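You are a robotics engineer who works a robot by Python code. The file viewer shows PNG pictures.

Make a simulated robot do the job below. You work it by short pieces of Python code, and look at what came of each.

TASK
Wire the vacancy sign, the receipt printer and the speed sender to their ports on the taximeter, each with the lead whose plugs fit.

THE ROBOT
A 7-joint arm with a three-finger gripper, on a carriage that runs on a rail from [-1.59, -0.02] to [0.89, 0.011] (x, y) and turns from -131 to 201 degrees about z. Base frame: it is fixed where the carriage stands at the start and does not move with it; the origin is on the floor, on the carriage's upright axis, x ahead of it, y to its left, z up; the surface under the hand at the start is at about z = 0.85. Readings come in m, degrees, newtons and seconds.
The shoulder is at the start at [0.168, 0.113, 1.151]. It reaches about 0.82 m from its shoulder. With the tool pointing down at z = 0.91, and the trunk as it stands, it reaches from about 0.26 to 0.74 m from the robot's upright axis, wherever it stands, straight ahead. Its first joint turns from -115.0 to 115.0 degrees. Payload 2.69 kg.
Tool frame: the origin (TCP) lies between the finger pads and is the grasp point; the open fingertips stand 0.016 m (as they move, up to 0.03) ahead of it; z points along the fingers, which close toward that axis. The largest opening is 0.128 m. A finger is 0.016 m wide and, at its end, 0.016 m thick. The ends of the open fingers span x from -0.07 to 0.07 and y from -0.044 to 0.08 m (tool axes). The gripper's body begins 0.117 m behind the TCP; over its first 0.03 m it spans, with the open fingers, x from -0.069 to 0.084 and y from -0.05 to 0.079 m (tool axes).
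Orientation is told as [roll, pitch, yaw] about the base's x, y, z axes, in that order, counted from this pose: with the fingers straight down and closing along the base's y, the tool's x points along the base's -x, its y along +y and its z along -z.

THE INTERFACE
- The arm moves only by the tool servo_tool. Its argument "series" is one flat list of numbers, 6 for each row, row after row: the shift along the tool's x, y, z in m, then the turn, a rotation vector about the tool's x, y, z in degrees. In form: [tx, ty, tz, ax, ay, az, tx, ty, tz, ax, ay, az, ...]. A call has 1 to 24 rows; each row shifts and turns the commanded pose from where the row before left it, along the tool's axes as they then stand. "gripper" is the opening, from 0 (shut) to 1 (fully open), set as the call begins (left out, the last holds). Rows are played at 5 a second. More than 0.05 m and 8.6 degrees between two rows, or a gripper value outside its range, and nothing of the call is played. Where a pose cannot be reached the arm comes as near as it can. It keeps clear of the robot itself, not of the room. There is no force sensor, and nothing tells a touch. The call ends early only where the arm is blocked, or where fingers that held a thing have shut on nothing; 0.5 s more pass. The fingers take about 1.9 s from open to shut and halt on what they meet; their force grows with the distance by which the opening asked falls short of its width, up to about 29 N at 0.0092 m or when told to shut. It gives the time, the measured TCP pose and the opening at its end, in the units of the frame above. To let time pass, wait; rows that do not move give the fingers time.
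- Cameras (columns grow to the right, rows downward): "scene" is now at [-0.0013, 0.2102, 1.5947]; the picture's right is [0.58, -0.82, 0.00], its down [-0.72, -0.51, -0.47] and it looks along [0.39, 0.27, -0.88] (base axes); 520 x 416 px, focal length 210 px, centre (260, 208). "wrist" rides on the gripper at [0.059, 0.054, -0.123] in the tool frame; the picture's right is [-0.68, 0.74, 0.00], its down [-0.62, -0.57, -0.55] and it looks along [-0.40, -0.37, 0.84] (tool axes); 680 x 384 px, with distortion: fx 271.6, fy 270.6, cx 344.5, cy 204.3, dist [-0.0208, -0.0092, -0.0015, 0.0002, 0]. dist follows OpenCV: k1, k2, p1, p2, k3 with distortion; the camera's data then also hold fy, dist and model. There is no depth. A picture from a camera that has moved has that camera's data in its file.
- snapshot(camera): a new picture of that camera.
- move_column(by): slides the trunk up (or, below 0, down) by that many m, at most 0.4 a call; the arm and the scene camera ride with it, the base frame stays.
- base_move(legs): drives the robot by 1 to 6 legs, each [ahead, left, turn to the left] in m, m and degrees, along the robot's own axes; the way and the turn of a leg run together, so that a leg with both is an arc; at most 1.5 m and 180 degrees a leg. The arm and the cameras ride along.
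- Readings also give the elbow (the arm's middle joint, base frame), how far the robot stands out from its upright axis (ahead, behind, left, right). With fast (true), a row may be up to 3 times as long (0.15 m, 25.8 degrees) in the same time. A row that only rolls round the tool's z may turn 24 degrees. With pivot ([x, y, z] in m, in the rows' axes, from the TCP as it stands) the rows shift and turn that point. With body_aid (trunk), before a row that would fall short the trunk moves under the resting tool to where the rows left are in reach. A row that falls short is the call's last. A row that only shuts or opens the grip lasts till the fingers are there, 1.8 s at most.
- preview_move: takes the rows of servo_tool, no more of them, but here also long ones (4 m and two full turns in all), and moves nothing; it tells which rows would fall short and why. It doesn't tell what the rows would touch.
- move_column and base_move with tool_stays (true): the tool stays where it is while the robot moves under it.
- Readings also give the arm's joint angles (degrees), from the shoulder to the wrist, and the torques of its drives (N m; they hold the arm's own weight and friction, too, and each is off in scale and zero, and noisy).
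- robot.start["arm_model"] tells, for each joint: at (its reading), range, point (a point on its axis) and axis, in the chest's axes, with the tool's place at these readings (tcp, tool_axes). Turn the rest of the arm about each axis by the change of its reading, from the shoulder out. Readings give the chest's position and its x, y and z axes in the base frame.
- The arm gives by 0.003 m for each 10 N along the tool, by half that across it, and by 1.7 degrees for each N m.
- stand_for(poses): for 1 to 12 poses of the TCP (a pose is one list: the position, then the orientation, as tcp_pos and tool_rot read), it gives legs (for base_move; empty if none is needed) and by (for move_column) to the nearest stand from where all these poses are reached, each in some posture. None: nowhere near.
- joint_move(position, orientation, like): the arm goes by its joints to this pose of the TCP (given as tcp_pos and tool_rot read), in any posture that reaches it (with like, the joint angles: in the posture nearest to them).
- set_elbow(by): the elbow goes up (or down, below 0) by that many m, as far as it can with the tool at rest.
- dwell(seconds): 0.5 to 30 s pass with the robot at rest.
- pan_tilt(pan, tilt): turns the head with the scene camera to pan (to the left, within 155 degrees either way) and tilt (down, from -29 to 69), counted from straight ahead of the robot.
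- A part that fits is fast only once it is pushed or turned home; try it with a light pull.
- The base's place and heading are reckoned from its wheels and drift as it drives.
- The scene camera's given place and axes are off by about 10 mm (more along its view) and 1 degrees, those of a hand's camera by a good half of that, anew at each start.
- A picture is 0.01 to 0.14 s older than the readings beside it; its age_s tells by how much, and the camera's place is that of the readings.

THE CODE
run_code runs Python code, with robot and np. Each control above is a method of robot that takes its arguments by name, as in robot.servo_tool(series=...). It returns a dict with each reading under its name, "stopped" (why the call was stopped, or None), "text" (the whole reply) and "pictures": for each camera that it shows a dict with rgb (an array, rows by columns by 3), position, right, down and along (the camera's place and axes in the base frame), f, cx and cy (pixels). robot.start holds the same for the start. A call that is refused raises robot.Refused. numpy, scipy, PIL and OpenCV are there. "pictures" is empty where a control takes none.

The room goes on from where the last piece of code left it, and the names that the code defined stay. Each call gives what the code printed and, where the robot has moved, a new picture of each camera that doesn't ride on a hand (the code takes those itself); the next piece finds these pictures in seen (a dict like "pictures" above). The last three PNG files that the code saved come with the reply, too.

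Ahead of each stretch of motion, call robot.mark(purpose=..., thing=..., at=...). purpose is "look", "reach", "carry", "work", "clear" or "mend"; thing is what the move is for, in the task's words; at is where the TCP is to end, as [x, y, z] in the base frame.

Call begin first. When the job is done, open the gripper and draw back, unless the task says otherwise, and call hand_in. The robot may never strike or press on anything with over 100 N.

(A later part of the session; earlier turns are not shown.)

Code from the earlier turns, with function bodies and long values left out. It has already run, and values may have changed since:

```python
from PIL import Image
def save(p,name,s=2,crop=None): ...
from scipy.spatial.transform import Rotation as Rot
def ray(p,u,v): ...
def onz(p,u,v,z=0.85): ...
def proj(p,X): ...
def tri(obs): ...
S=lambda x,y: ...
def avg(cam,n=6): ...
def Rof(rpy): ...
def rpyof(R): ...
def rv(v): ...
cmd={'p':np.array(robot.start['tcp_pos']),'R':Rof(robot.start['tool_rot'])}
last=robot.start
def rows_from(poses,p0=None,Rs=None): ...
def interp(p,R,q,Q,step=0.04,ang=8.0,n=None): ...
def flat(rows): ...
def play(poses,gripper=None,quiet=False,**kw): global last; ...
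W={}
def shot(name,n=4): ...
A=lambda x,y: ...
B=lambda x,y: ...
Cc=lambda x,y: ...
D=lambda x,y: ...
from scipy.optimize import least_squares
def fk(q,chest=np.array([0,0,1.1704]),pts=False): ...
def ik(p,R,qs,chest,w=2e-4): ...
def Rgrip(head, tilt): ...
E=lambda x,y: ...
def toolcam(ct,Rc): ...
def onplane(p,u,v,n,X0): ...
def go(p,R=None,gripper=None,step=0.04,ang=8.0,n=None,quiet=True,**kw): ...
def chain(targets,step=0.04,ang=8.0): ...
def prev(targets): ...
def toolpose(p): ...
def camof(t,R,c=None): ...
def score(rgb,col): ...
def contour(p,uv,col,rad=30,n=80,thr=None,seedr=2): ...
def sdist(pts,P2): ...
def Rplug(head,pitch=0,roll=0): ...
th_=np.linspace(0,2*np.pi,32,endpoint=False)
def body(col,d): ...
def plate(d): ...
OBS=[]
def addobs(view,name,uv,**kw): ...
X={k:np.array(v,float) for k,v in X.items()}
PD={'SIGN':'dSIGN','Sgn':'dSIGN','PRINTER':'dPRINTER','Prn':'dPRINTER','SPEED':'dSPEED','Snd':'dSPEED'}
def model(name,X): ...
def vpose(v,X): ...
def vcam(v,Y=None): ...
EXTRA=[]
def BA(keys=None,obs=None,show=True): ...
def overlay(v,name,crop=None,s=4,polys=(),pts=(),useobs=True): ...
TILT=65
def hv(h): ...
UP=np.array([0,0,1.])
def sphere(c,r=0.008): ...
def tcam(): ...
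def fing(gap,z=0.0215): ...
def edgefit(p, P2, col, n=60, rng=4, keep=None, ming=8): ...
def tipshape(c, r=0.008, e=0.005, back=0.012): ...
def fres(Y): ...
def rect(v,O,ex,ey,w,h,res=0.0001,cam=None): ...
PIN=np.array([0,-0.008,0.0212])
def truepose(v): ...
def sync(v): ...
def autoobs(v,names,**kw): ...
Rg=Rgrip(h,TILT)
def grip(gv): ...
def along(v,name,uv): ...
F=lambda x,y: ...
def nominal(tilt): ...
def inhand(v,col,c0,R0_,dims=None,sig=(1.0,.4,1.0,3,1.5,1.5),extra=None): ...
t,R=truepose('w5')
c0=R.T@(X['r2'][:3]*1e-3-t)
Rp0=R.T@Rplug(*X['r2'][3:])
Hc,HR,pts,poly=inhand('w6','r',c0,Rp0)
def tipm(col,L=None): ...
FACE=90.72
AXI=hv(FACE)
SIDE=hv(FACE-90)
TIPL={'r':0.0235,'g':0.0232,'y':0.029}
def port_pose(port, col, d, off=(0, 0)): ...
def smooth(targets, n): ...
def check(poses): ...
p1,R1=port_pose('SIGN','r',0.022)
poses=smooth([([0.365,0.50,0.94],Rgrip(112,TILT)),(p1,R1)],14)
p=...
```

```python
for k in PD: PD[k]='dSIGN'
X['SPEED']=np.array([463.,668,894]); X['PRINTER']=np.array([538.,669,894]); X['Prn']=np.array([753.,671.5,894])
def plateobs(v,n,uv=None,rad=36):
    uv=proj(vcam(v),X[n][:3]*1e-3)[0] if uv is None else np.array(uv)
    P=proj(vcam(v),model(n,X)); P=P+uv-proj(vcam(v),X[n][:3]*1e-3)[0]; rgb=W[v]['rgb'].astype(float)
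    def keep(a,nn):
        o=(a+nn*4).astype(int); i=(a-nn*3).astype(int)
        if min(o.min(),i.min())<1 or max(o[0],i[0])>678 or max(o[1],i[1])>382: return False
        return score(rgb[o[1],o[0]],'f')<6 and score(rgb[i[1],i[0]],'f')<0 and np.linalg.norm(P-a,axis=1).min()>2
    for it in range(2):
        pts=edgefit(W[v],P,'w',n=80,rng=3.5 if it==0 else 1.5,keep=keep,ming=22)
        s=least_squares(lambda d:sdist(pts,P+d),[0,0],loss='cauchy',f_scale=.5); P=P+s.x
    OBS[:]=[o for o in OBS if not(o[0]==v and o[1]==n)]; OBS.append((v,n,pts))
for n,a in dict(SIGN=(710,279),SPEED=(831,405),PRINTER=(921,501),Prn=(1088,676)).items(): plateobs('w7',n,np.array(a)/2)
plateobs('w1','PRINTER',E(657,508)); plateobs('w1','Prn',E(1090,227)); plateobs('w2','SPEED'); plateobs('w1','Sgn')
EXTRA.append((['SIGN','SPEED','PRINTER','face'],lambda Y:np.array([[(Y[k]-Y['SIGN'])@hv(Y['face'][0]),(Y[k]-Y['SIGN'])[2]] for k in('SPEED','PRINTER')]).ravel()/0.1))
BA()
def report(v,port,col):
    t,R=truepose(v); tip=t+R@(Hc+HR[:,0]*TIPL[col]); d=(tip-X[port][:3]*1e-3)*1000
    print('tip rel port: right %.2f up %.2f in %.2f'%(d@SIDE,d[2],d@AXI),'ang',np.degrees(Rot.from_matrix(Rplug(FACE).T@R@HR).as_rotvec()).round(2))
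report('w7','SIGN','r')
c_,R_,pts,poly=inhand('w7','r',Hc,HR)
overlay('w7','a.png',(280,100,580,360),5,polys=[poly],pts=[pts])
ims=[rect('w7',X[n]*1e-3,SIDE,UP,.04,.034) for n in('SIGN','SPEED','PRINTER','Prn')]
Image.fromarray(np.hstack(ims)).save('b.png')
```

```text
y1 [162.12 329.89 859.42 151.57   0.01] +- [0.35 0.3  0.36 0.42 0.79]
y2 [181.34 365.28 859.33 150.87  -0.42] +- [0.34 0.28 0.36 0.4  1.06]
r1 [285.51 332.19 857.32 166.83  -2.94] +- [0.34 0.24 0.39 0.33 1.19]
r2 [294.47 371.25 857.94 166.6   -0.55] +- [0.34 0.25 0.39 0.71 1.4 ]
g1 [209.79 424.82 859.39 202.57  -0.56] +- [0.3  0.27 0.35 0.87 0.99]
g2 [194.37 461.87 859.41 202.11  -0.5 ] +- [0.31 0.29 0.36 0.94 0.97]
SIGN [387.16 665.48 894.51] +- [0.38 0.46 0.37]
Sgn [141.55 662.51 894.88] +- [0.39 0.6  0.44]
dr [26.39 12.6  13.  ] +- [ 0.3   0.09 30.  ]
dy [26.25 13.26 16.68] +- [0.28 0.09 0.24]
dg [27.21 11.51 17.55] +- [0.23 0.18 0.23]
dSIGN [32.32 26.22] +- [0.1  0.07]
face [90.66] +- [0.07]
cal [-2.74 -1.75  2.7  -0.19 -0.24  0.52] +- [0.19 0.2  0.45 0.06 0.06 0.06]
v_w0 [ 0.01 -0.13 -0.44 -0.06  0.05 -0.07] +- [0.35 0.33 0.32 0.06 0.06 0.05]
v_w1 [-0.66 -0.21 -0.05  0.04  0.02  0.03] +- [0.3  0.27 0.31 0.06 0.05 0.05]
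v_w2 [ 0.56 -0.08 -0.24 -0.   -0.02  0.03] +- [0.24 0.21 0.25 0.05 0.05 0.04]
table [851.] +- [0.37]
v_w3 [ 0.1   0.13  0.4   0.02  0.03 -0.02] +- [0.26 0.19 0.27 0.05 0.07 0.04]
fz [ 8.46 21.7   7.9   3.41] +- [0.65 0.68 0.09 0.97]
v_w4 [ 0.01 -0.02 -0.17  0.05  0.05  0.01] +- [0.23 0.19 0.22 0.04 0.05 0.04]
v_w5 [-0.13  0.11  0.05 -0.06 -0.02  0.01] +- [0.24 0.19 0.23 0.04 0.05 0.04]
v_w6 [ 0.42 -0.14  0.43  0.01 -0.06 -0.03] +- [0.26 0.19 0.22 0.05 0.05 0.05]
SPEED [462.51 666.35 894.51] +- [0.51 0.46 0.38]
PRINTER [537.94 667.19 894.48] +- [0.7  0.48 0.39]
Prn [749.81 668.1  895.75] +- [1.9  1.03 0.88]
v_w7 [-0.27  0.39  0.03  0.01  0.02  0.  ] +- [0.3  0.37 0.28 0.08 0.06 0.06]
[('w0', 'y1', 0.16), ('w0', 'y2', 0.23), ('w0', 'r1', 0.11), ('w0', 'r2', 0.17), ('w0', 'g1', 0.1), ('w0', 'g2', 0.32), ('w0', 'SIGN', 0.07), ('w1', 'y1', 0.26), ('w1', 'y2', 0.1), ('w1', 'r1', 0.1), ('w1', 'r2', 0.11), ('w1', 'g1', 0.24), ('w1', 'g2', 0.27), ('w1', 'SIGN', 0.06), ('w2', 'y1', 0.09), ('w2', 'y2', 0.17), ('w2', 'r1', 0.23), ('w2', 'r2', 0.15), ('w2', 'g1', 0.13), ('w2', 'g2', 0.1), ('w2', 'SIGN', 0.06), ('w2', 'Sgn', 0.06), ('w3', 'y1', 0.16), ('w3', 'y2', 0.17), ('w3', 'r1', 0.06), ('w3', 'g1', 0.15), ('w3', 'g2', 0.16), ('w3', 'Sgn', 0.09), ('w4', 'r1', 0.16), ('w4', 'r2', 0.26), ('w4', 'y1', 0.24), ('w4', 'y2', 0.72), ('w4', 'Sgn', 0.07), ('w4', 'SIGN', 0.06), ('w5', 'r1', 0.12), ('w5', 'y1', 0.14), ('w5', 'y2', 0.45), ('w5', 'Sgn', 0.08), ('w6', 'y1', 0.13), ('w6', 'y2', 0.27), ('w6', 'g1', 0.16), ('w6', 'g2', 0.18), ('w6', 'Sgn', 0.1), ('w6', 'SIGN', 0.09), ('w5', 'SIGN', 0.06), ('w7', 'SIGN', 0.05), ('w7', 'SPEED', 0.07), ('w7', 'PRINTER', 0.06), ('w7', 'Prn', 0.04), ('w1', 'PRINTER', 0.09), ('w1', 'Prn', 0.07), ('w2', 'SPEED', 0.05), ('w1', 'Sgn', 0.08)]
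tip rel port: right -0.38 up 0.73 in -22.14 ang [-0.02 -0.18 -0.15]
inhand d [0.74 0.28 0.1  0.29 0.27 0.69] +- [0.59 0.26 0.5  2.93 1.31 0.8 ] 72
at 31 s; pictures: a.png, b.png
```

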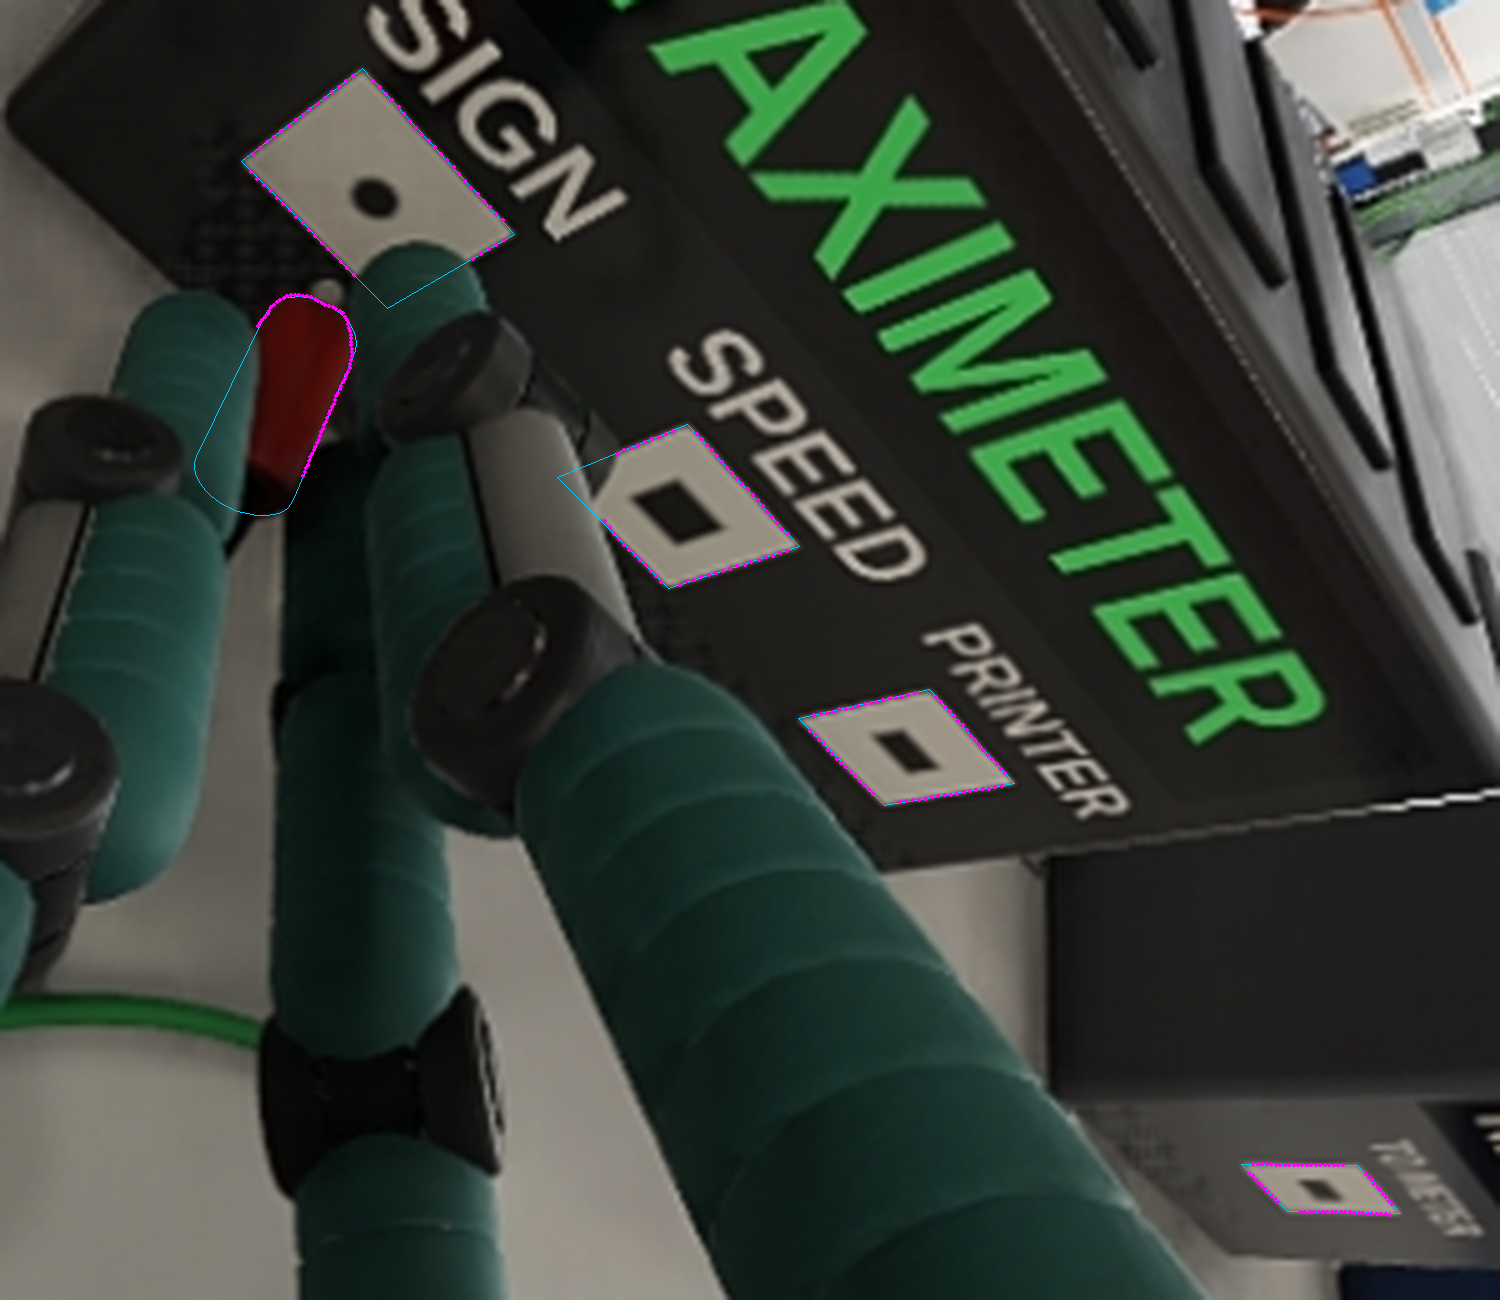

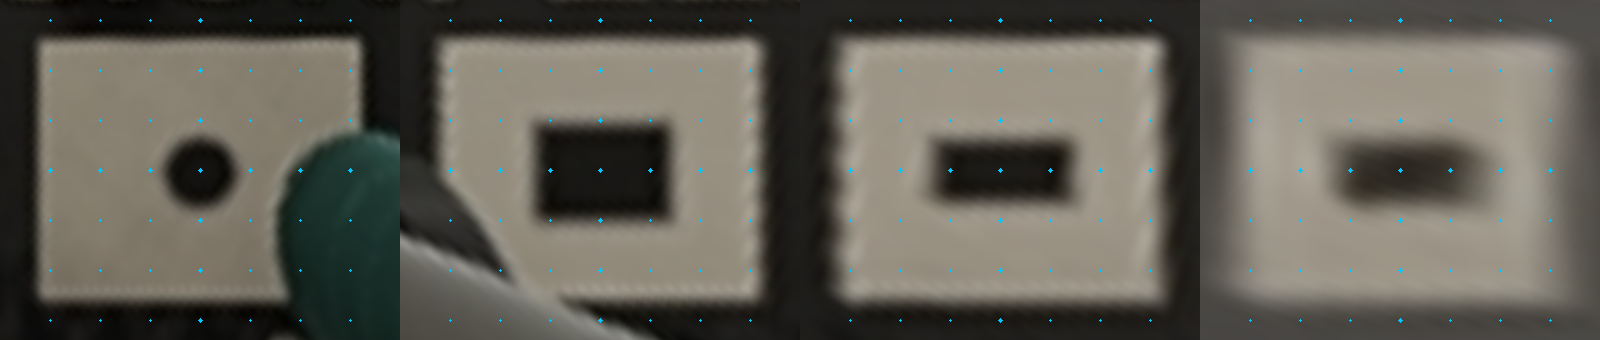

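```python
t,R=truepose('w5'); c0=R.T@(X['r2'][:3]*1e-3-t); Rp0=R.T@Rplug(*X['r2'][3:]); print(nominal(65).T@(c0-PIN)); c0[0]=0
Hc,HR,pts,poly=inhand('w7','r',c0,Rp0); print(nominal(65).T@(Hc-PIN)); report('w7','SIGN','r')
sync('w7')
p1,R1=port_pose('SIGN','r',0.003)
r=go(p1,R1,n=3); p=shot('w8')
def locate(v,names):
    for n in names:
        try: plateobs(v,n)
        except Exception as e: print('no',n,repr(e)[:60])
    X['v_'+v]=np.zeros(6); ex_=EXTRA[:]; EXTRA.clear()
    try: BA(['v_'+v],[o for o in OBS if o[0]==v],show=False)
    finally: EXTRA[:]=ex_
    print('v',X['v_'+v].round(2),[(n,len(pts),round(float(np.median(np.abs(sdist(pts,proj(vcam(v),model(n,X)))))),2)) for vv,n,pts in OBS if vv==v])
locate('w8',['SIGN','SPEED','PRINTER']); report('w8','SIGN','r')
def show(v,col,port,name='a.png',crop=(290,110,410,220),s=10):
    overlay(v,name,crop,s,polys=[proj(tcam(),Hc+body(col,X['d'+col])@HR.T),proj(vcam(v),model(port,X))],pts=[proj(tcam(),Hc+HR[:,0]*TIPL[col]),proj(vcam(v),X[port][:3]*1e-3)],useobs=False)
show('w8','r','SIGN'); print(r['joint torques'])
```

```text
[ 0.0087  0.     -0.002 ]
inhand d [-0.2   0.18 -0.58  0.42  0.62  0.8 ] +- [0.59 0.26 0.5  2.94 1.3  0.8 ] 74
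[ 0.0085  0.0002 -0.0026]
tip rel port: right -0.76 up 0.33 in -21.05 ang [0.66 0.5  0.36]
cmd [0.3876 0.6142 0.9127] [66.2671 -0.378   0.1544] meas-cmd mm [-0.3189  0.7058 -0.3432] deg [-0.07 -0.12  0.15] gap 0.015
v [ 1.06  0.    0.51  0.03  0.07 -0.1 ] [('SIGN', 36, 0.08), ('SPEED', 39, 0.07), ('PRINTER', 45, 0.12)]
tip rel port: right 0.43 up 0.26 in -2.89 ang [ 0.03  0.02 -0.06]
[-0.49, -0.11, -16.76, -3.21, 0.15, 1.54, -0.01]
at 37 s; pictures: scene, a.png
```

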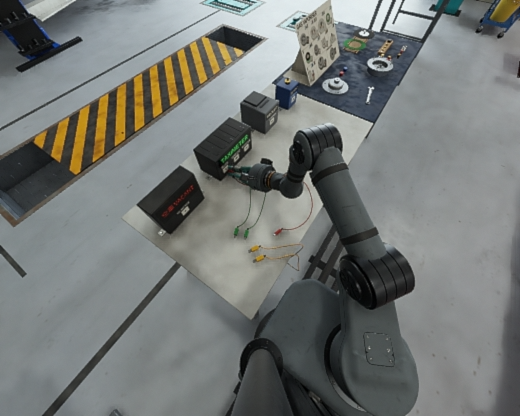

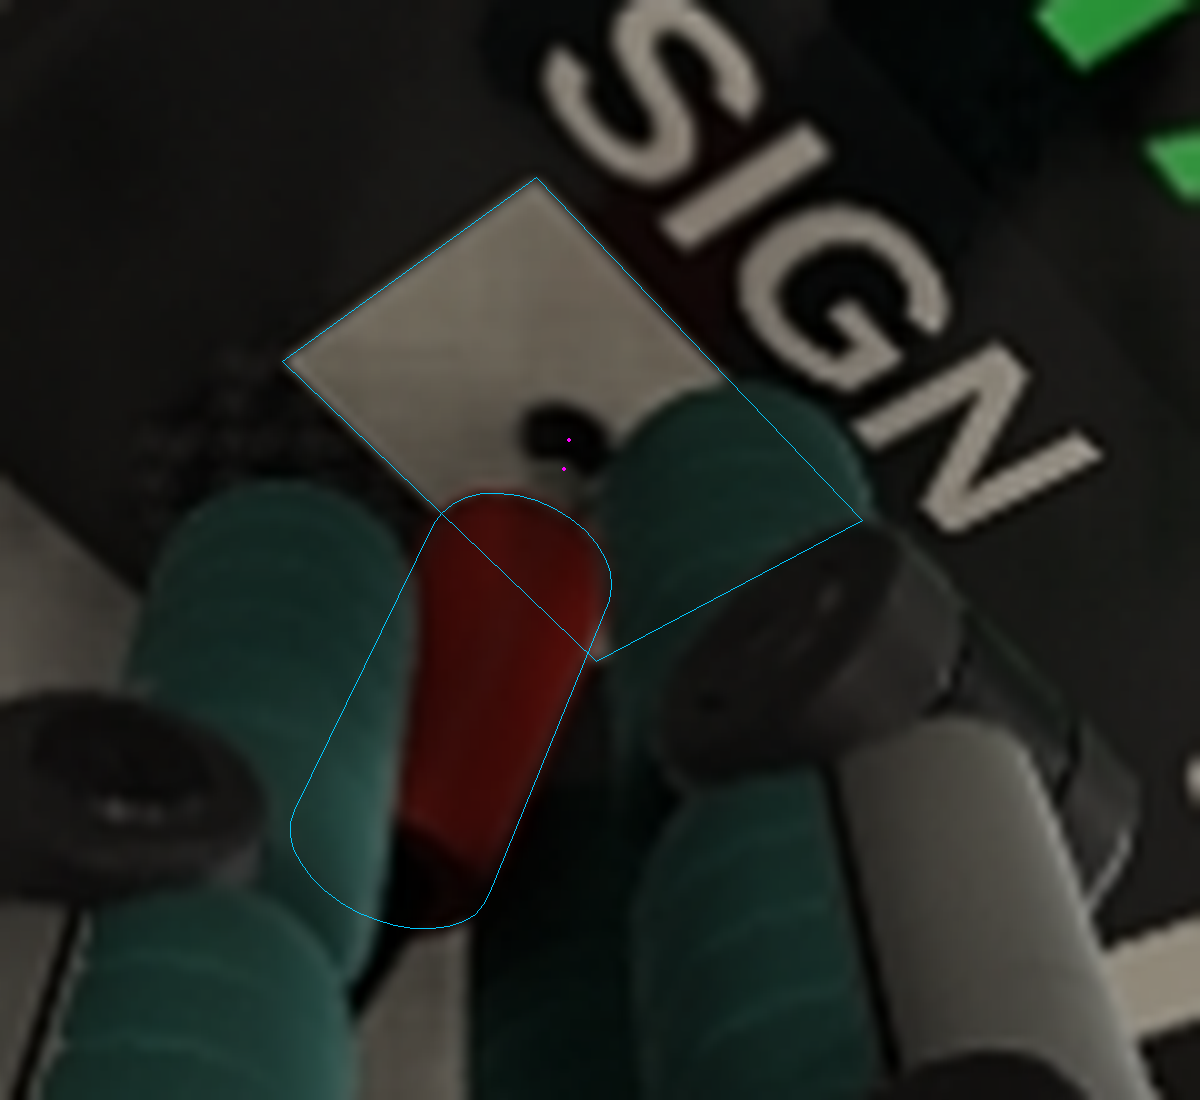

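```python
def force(r,r0):
    q=np.array(r['joint angles']); p0,R=fk(q); p0=p0+R@(Hc+HR[:,0]*0.013); J=np.zeros((3,7))
    for i in range(7):
        d=q.copy(); d[i]+=0.01; p,R=fk(d); J[:,i]=(p+R@(Hc+HR[:,0]*0.013)-p0)/np.radians(0.01)
    dt=np.array(r['joint torques'])-np.array(r0['joint torques']); w=1/np.array([.5,.4,.6,.35,.1,.1,.05])
    Fv=np.linalg.lstsq(J.T*w[:,None],dt*w,rcond=None)[0]; print('force by hand: right %.1f up %.1f in %.1f'%(Fv@SIDE,Fv[2],Fv@AXI),dt.round(2)); return Fv
rfree=r; sync('w8')
p1,R1=port_pose('SIGN','r',-0.011)
robot.mark(purpose='work',thing='red lead, first plug, into the SIGN port',at=list(p1))
r=go(p1,R1,n=5); p=shot('w9'); force(r,rfree)
locate('w9',['SIGN','SPEED','PRINTER']); report('w9','SIGN','r'); show('w9','r','SIGN'); _=inhand('w9','r',Hc,HR)
```

```text
cmd [0.3874 0.6282 0.9127] [66.2671 -0.378   0.1544] meas-cmd mm [-0.143  -7.4931 -0.9432] deg [-0.67  0.07  0.34] gap 0.0155
force by hand: right 3.1 up -0.5 in 12.0 [-1.8  -0.25 -3.32 -4.64  0.86  1.37  0.07]
v [-0.02  0.3   0.24  0.01  0.03 -0.03] [('SIGN', 25, 0.08), ('SPEED', 32, 0.09), ('PRINTER', 39, 0.05)]
tip rel port: right -0.54 up -1.82 in 3.99 ang [0.18 0.59 0.3 ]
inhand d [ 0.65 -0.02  0.44 -0.28 -0.83 -2.07] +- [0.59 0.27 0.48 2.94 1.34 0.78] 78
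at 42 s; pictures: scene, a.png
```

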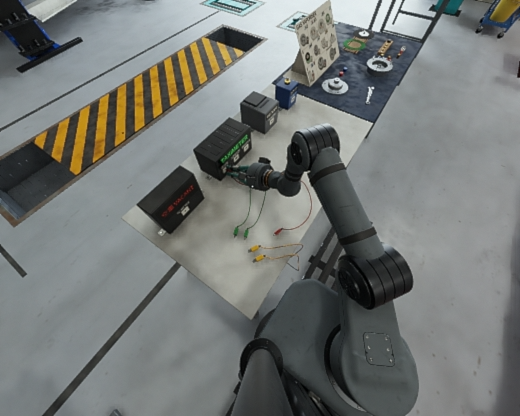

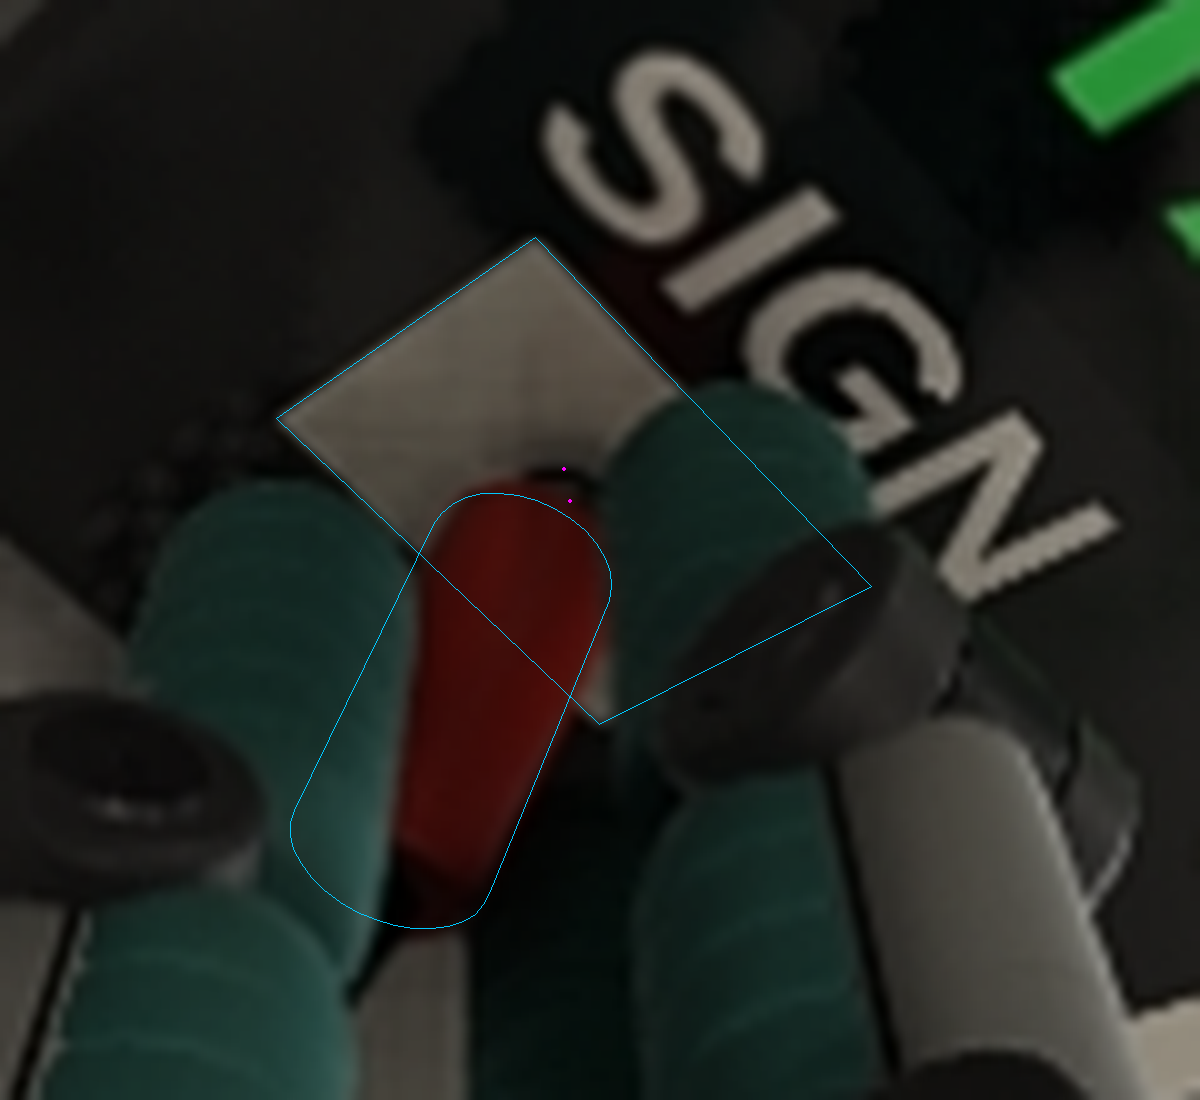

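```python
def nudge(inn=0,right=0,up=0,rot=(0,0,0),n=2,gripper=None):
    # mm along the port's axes; rot in degrees about (in, left, up), around the plug's front
    Q=Rplug(FACE)@rv(np.array(rot,float))@Rplug(FACE).T; pv=Hc+HR[:,0]*0.013
    c=cmd['p']+cmd['R']@pv+(inn*AXI+right*SIDE+up*UP)*1e-3; R=Q@cmd['R']
    return go(c-R@pv,R,n=n,gripper=gripper)
NV=[10]
def look(port,col,names,ih=True):
    v='w%d'%NV[0]; NV[0]+=1; shot(v,3); force(last,rfree); locate(v,names); report(v,port,col); show(v,col,port)
    if ih:
        try:
            c,R,_,_=inhand(v,col,Hc,HR,sig=(2,.5,1.5,3,4,3)); t,Rt=truepose(v); d=(t+Rt@(c+R[:,0]*TIPL[col])-X[port][:3]*1e-3)*1000
            print('seen plug tip: right %.2f up %.2f in %.2f'%(d@SIDE,d[2],d@AXI),np.degrees(Rot.from_matrix(Rplug(FACE).T@Rt@R).as_rotvec()).round(2))
        except Exception as e: print('inhand failed',repr(e)[:80])
    print(v); return v
TX=['SIGN','SPEED','PRINTER']
r=nudge(inn=3,right=0.5,up=2.2,rot=(0,-0.6,0),n=3); look('SIGN','r',TX)
```

```text
cmd [0.3879 0.631  0.9145] [66.867  -0.372   0.1504] meas-cmd mm [-1.0077 -9.6104 -3.8465] deg [-0.87  0.06  0.64] gap 0.0155
force by hand: right 3.3 up 0.7 in 15.9 [-3.03 -0.82 -4.63 -6.09  1.02  2.12  0.02]
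v [ 0.97  0.67  0.85  0.03  0.03 -0.03] [('SIGN', 25, 0.11), ('SPEED', 32, 0.06), ('PRINTER', 37, 0.05)]
tip rel port: right -0.37 up -1.81 in 4.50 ang [0.1  0.23 0.56]
inhand d [ 1.01 -0.11  0.28 -0.12 -0.25 -2.32] +- [0.87 0.37 0.68 2.95 3.   1.49] 79
seen plug tip: right 0.68 up -1.43 in 5.51 [-0.02 -0.02 -1.77]
w10
at 47 s; pictures: scene, a.png
```

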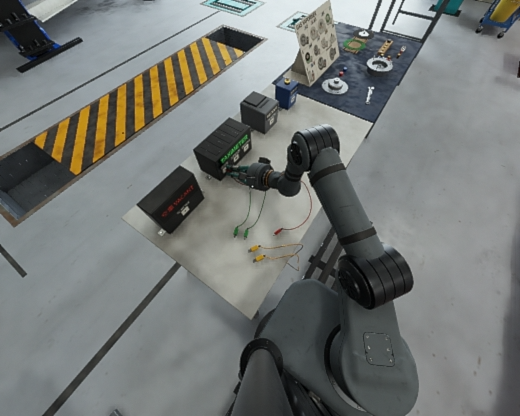

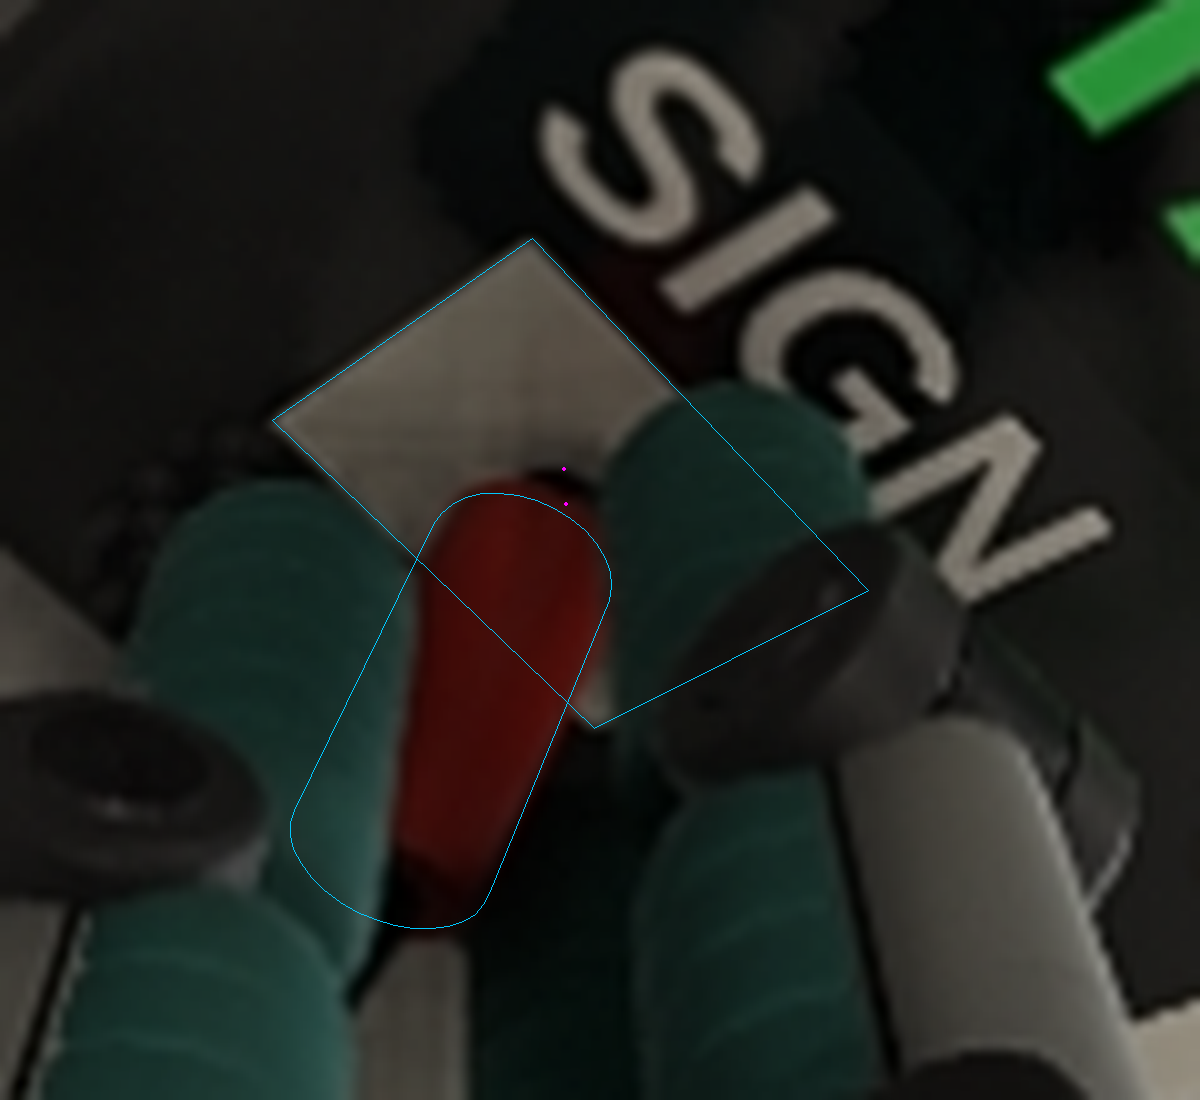

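```python
r=nudge(inn=5,right=-0.7,up=1.8,rot=(0,-0.4,0),n=3); look('SIGN','r',TX)
```

```text
cmd [0.3871 0.6359 0.9161] [67.267  -0.368   0.1479] meas-cmd mm [ 0.0536 -9.5776 -4.881 ] deg [-1.17 -0.04  0.14] gap 0.0155
force by hand: right 2.6 up 0.9 in 16.3 [-3.86 -1.21 -4.97 -6.03  0.8   2.13  0.03]
v [ 0.6  -0.01  0.89  0.02 -0.03 -0.07] [('SIGN', 24, 0.03), ('SPEED', 27, 0.07), ('PRINTER', 32, 0.06)]
tip rel port: right -0.08 up -0.56 in 8.69 ang [0.   0.06 0.05]
inhand d [ 0.31  0.07  0.16  0.38  0.26 -0.89] +- [0.88 0.37 0.68 2.96 2.94 1.57] 70
seen plug tip: right 0.22 up -0.51 in 9.00 [ 0.38  0.32 -0.83]
w11
at 52 s; pictures: scene, a.png
```

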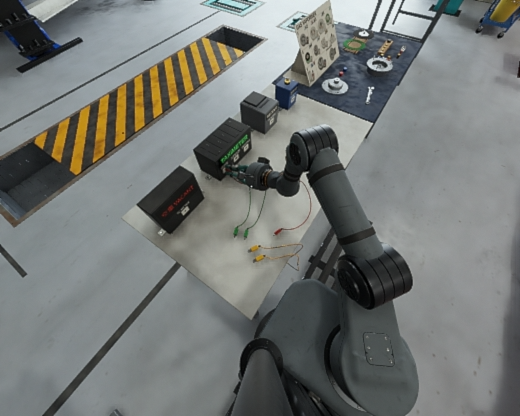

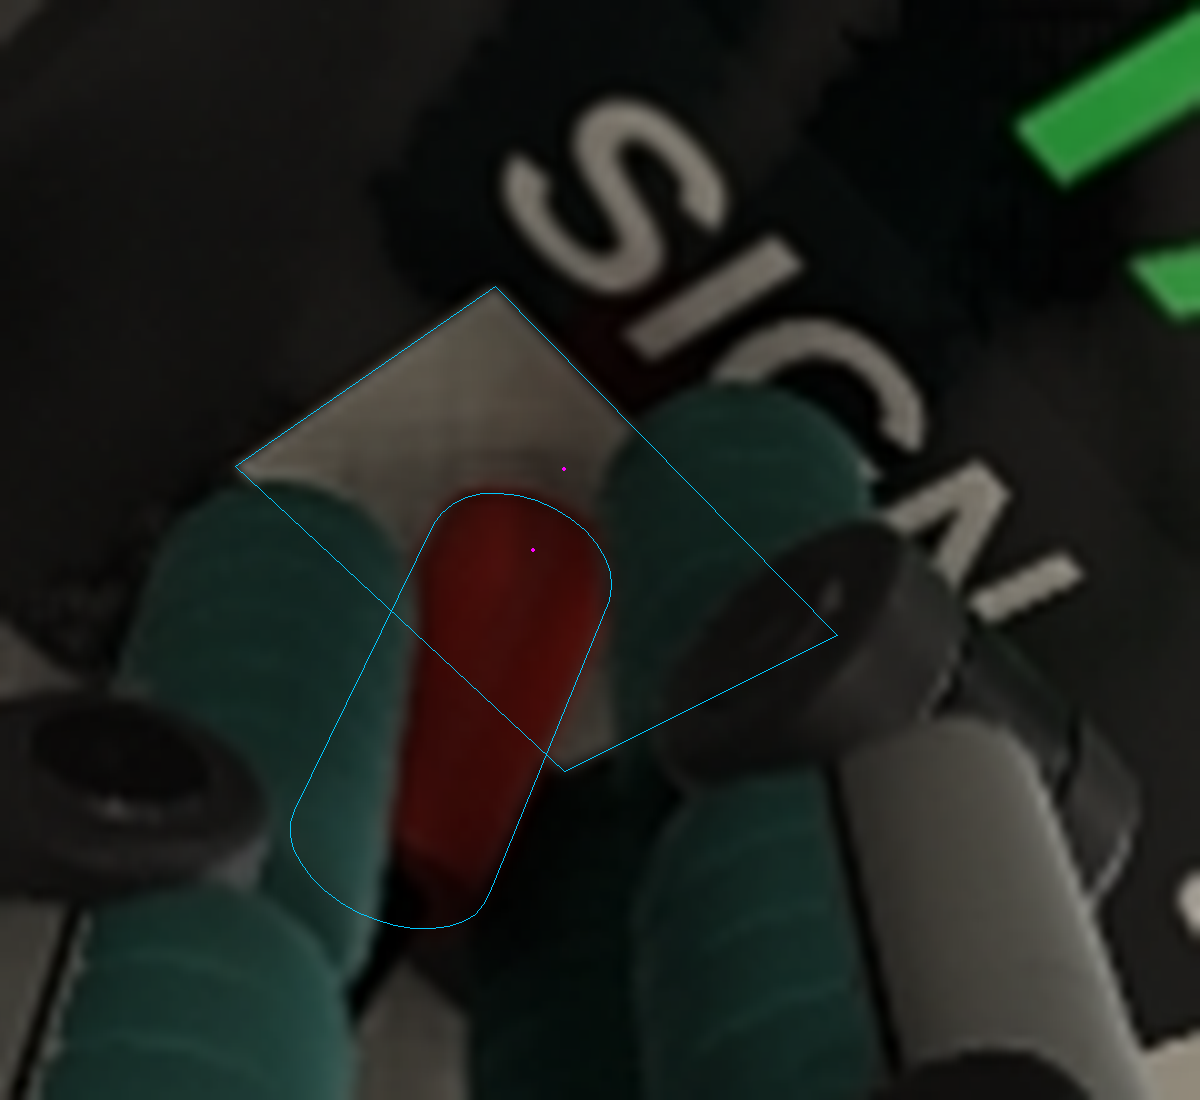

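```python
r=nudge(inn=4,right=-0.4,up=1.8,rot=(0,-0.4,0),n=2); look('SIGN','r',TX)
```

```text
cmd [0.3867 0.6398 0.9176] [67.667  -0.364   0.1453] meas-cmd mm [  0.2023 -12.7506  -3.1145] deg [-1.47 -0.04  0.04] gap 0.0155
force by hand: right 2.7 up 0.3 in 21.8 [-4.76 -2.81 -5.51 -7.77  0.83  2.58 -0.05]
v [ 0.04 -0.01  0.06  0.    0.02 -0.02] [('SIGN', 20, 0.01), ('SPEED', 21, 0.06), ('PRINTER', 28, 0.07)]
tip rel port: right -0.69 up 1.78 in 9.59 ang [ 0.   -0.05  0.08]
inhand d [-0.79 -0.02 -0.12  0.17  0.58 -0.26] +- [0.93 0.39 0.7  2.98 2.99 1.76] 50
seen plug tip: right -0.57 up 1.42 in 8.81 [ 0.17  0.53 -0.18]
w12
at 58 s; pictures: scene, a.png
```

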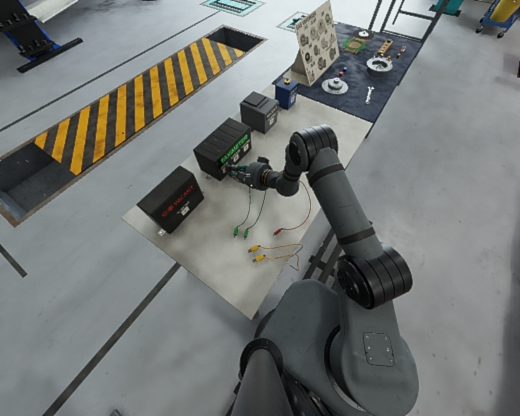

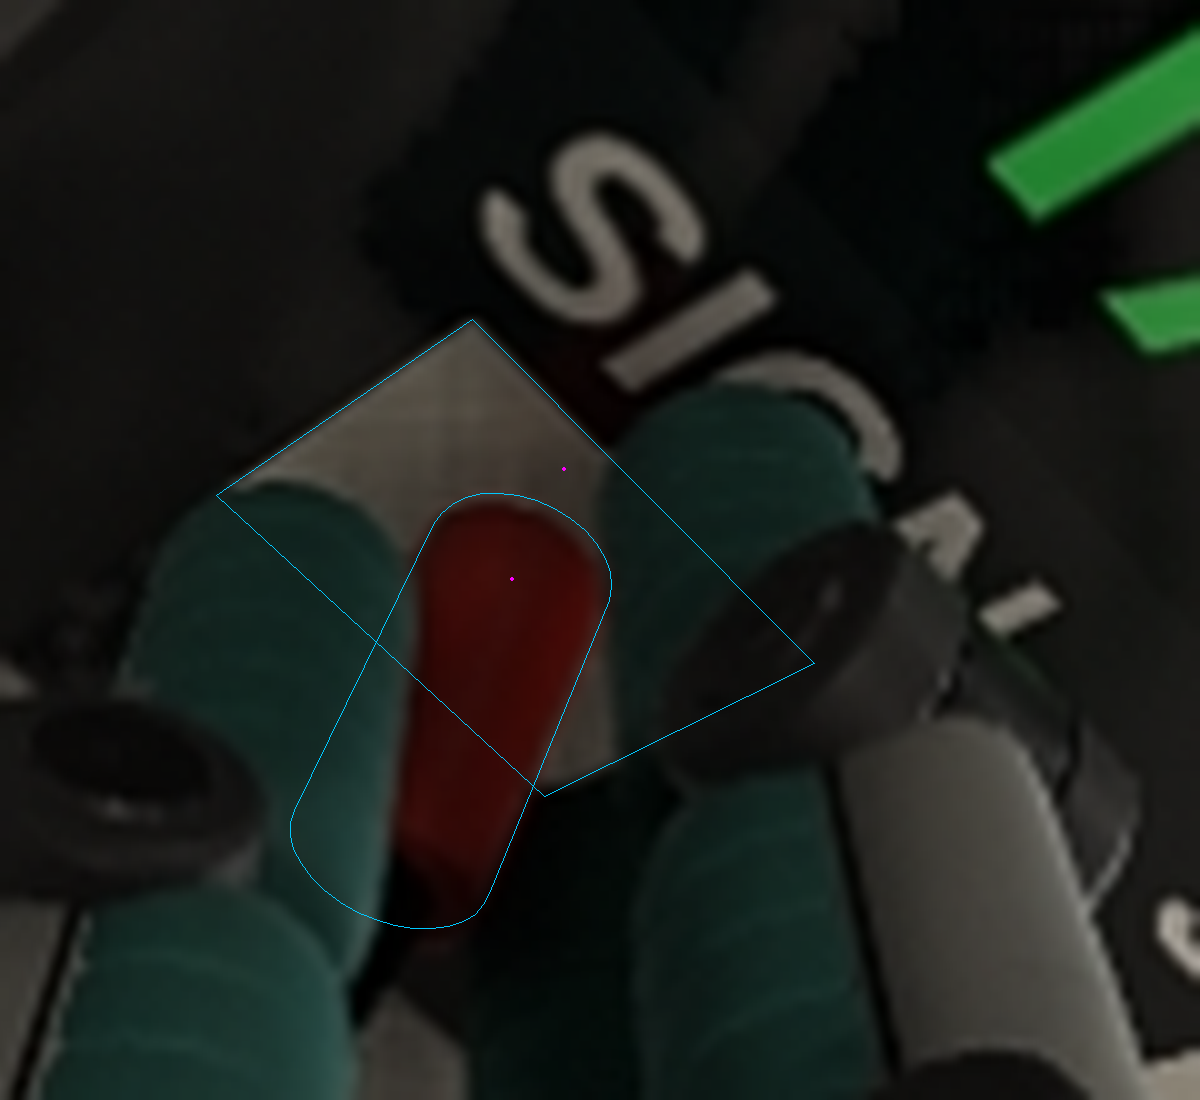

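```python
p1,R1=port_pose('SIGN','r',-0.0062,(0,-0.0007))
r=go(p1,R1,n=4); look('SIGN','r',TX)
```

```text
cmd [0.3875 0.6234 0.912 ] [66.2671 -0.378   0.1544] meas-cmd mm [-1.0033  2.2065  0.0568] deg [ 0.83 -0.02  0.35] gap 0.0155
force by hand: right 1.2 up -5.8 in -3.5 [ 1.73  2.01  4.19  2.22  0.08 -1.76  0.01]
v [ 0.26  0.23  0.46  0.01  0.01 -0.02] [('SIGN', 21, 0.05), ('SPEED', 24, 0.11), ('PRINTER', 29, 0.05)]
tip rel port: right -0.86 up 0.43 in 9.18 ang [-0.04 -0.78  0.3 ]
inhand d [-0.46 -0.05  0.06  0.34  0.36 -1.44] +- [0.91 0.38 0.69 2.96 3.03 1.65] 60
seen plug tip: right -0.22 up 0.34 in 8.72 [ 0.31 -0.42 -1.14]
w13
at 63 s; pictures: scene, a.png
```

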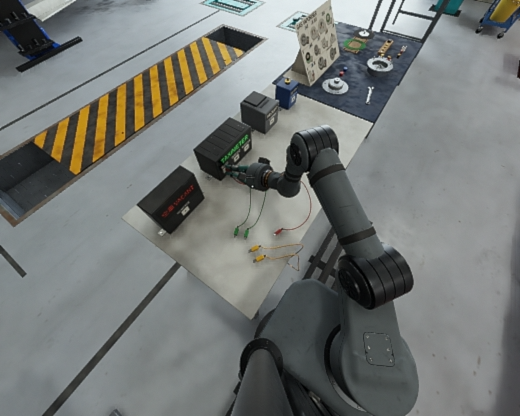

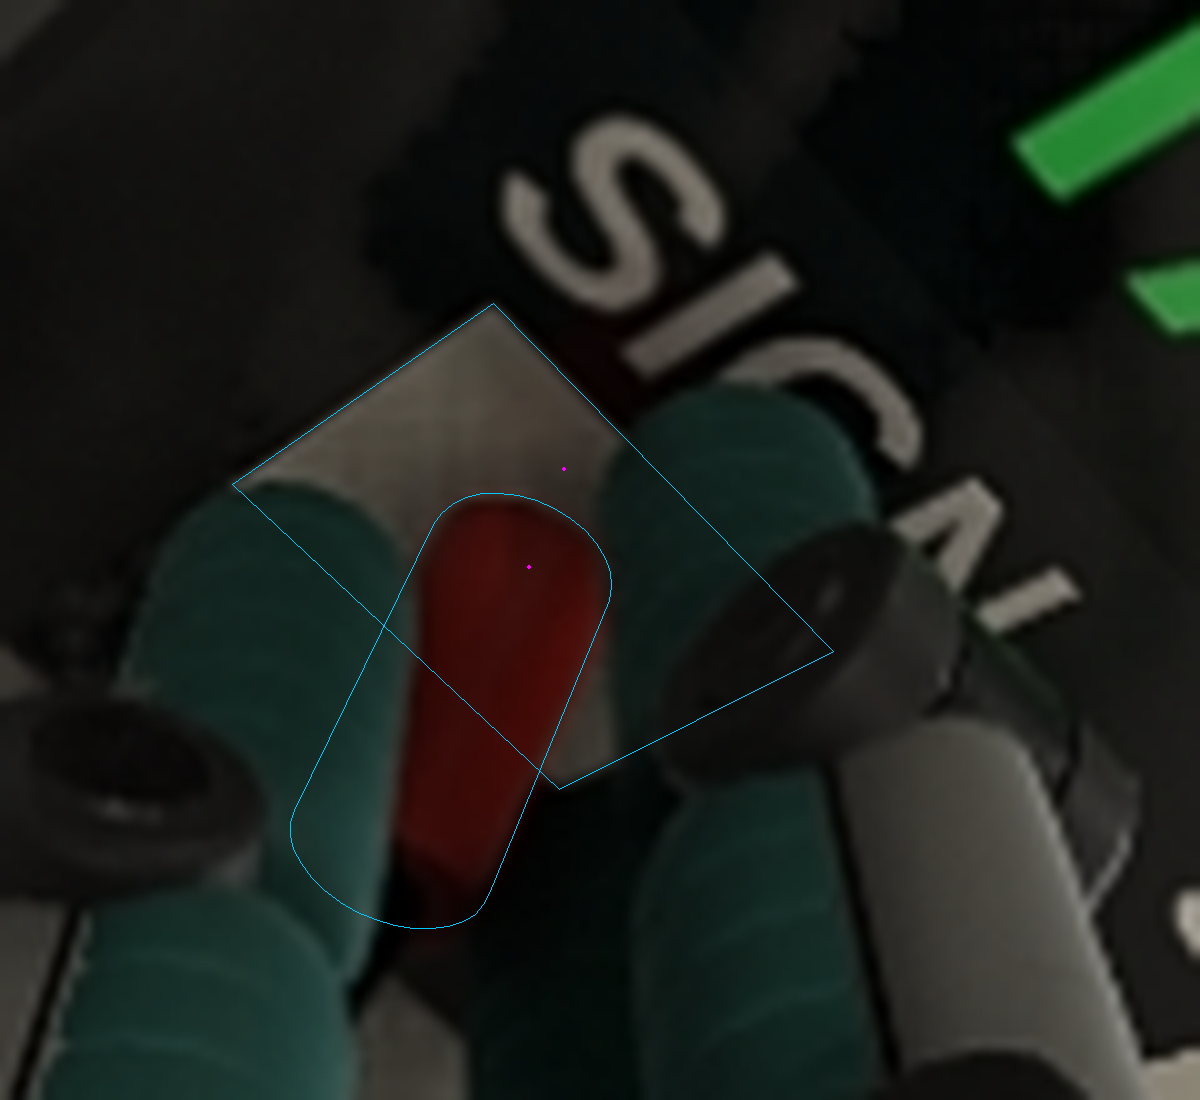

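```python
def release(gv,thing,back=0.04,up=0.03):
    p0,R=cmd['p'].copy(),cmd['R'].copy(); pe=p0-back*AXI+up*UP
    robot.mark(purpose='clear',thing=thing,at=list(pe))
    return play([(p0,R),(p0,R),(p0-0.003*AXI+0.002*UP,R),(p0-0.4*back*AXI+0.4*up*UP,R),(pe,R)],gripper=gv,quiet=True)
def snap(n=3):
    v='w%d'%NV[0]; NV[0]+=1; shot(v,n); print(v); return v
r=release(0.2,'red lead, first plug'); v=snap(); save(W[v],'b.png',2)
sc=avg('scene',2); save(sc,'c.png',7,(130,110,340,290))
```

```text
cmd [0.388  0.5834 0.942 ] [66.2671 -0.378   0.1544] meas-cmd mm [ 1.494   0.2033 -2.3432] deg [-0.17 -0.12  0.14] gap 0.0251
w14
at 65 s; pictures: scene, b.png, c.png
```

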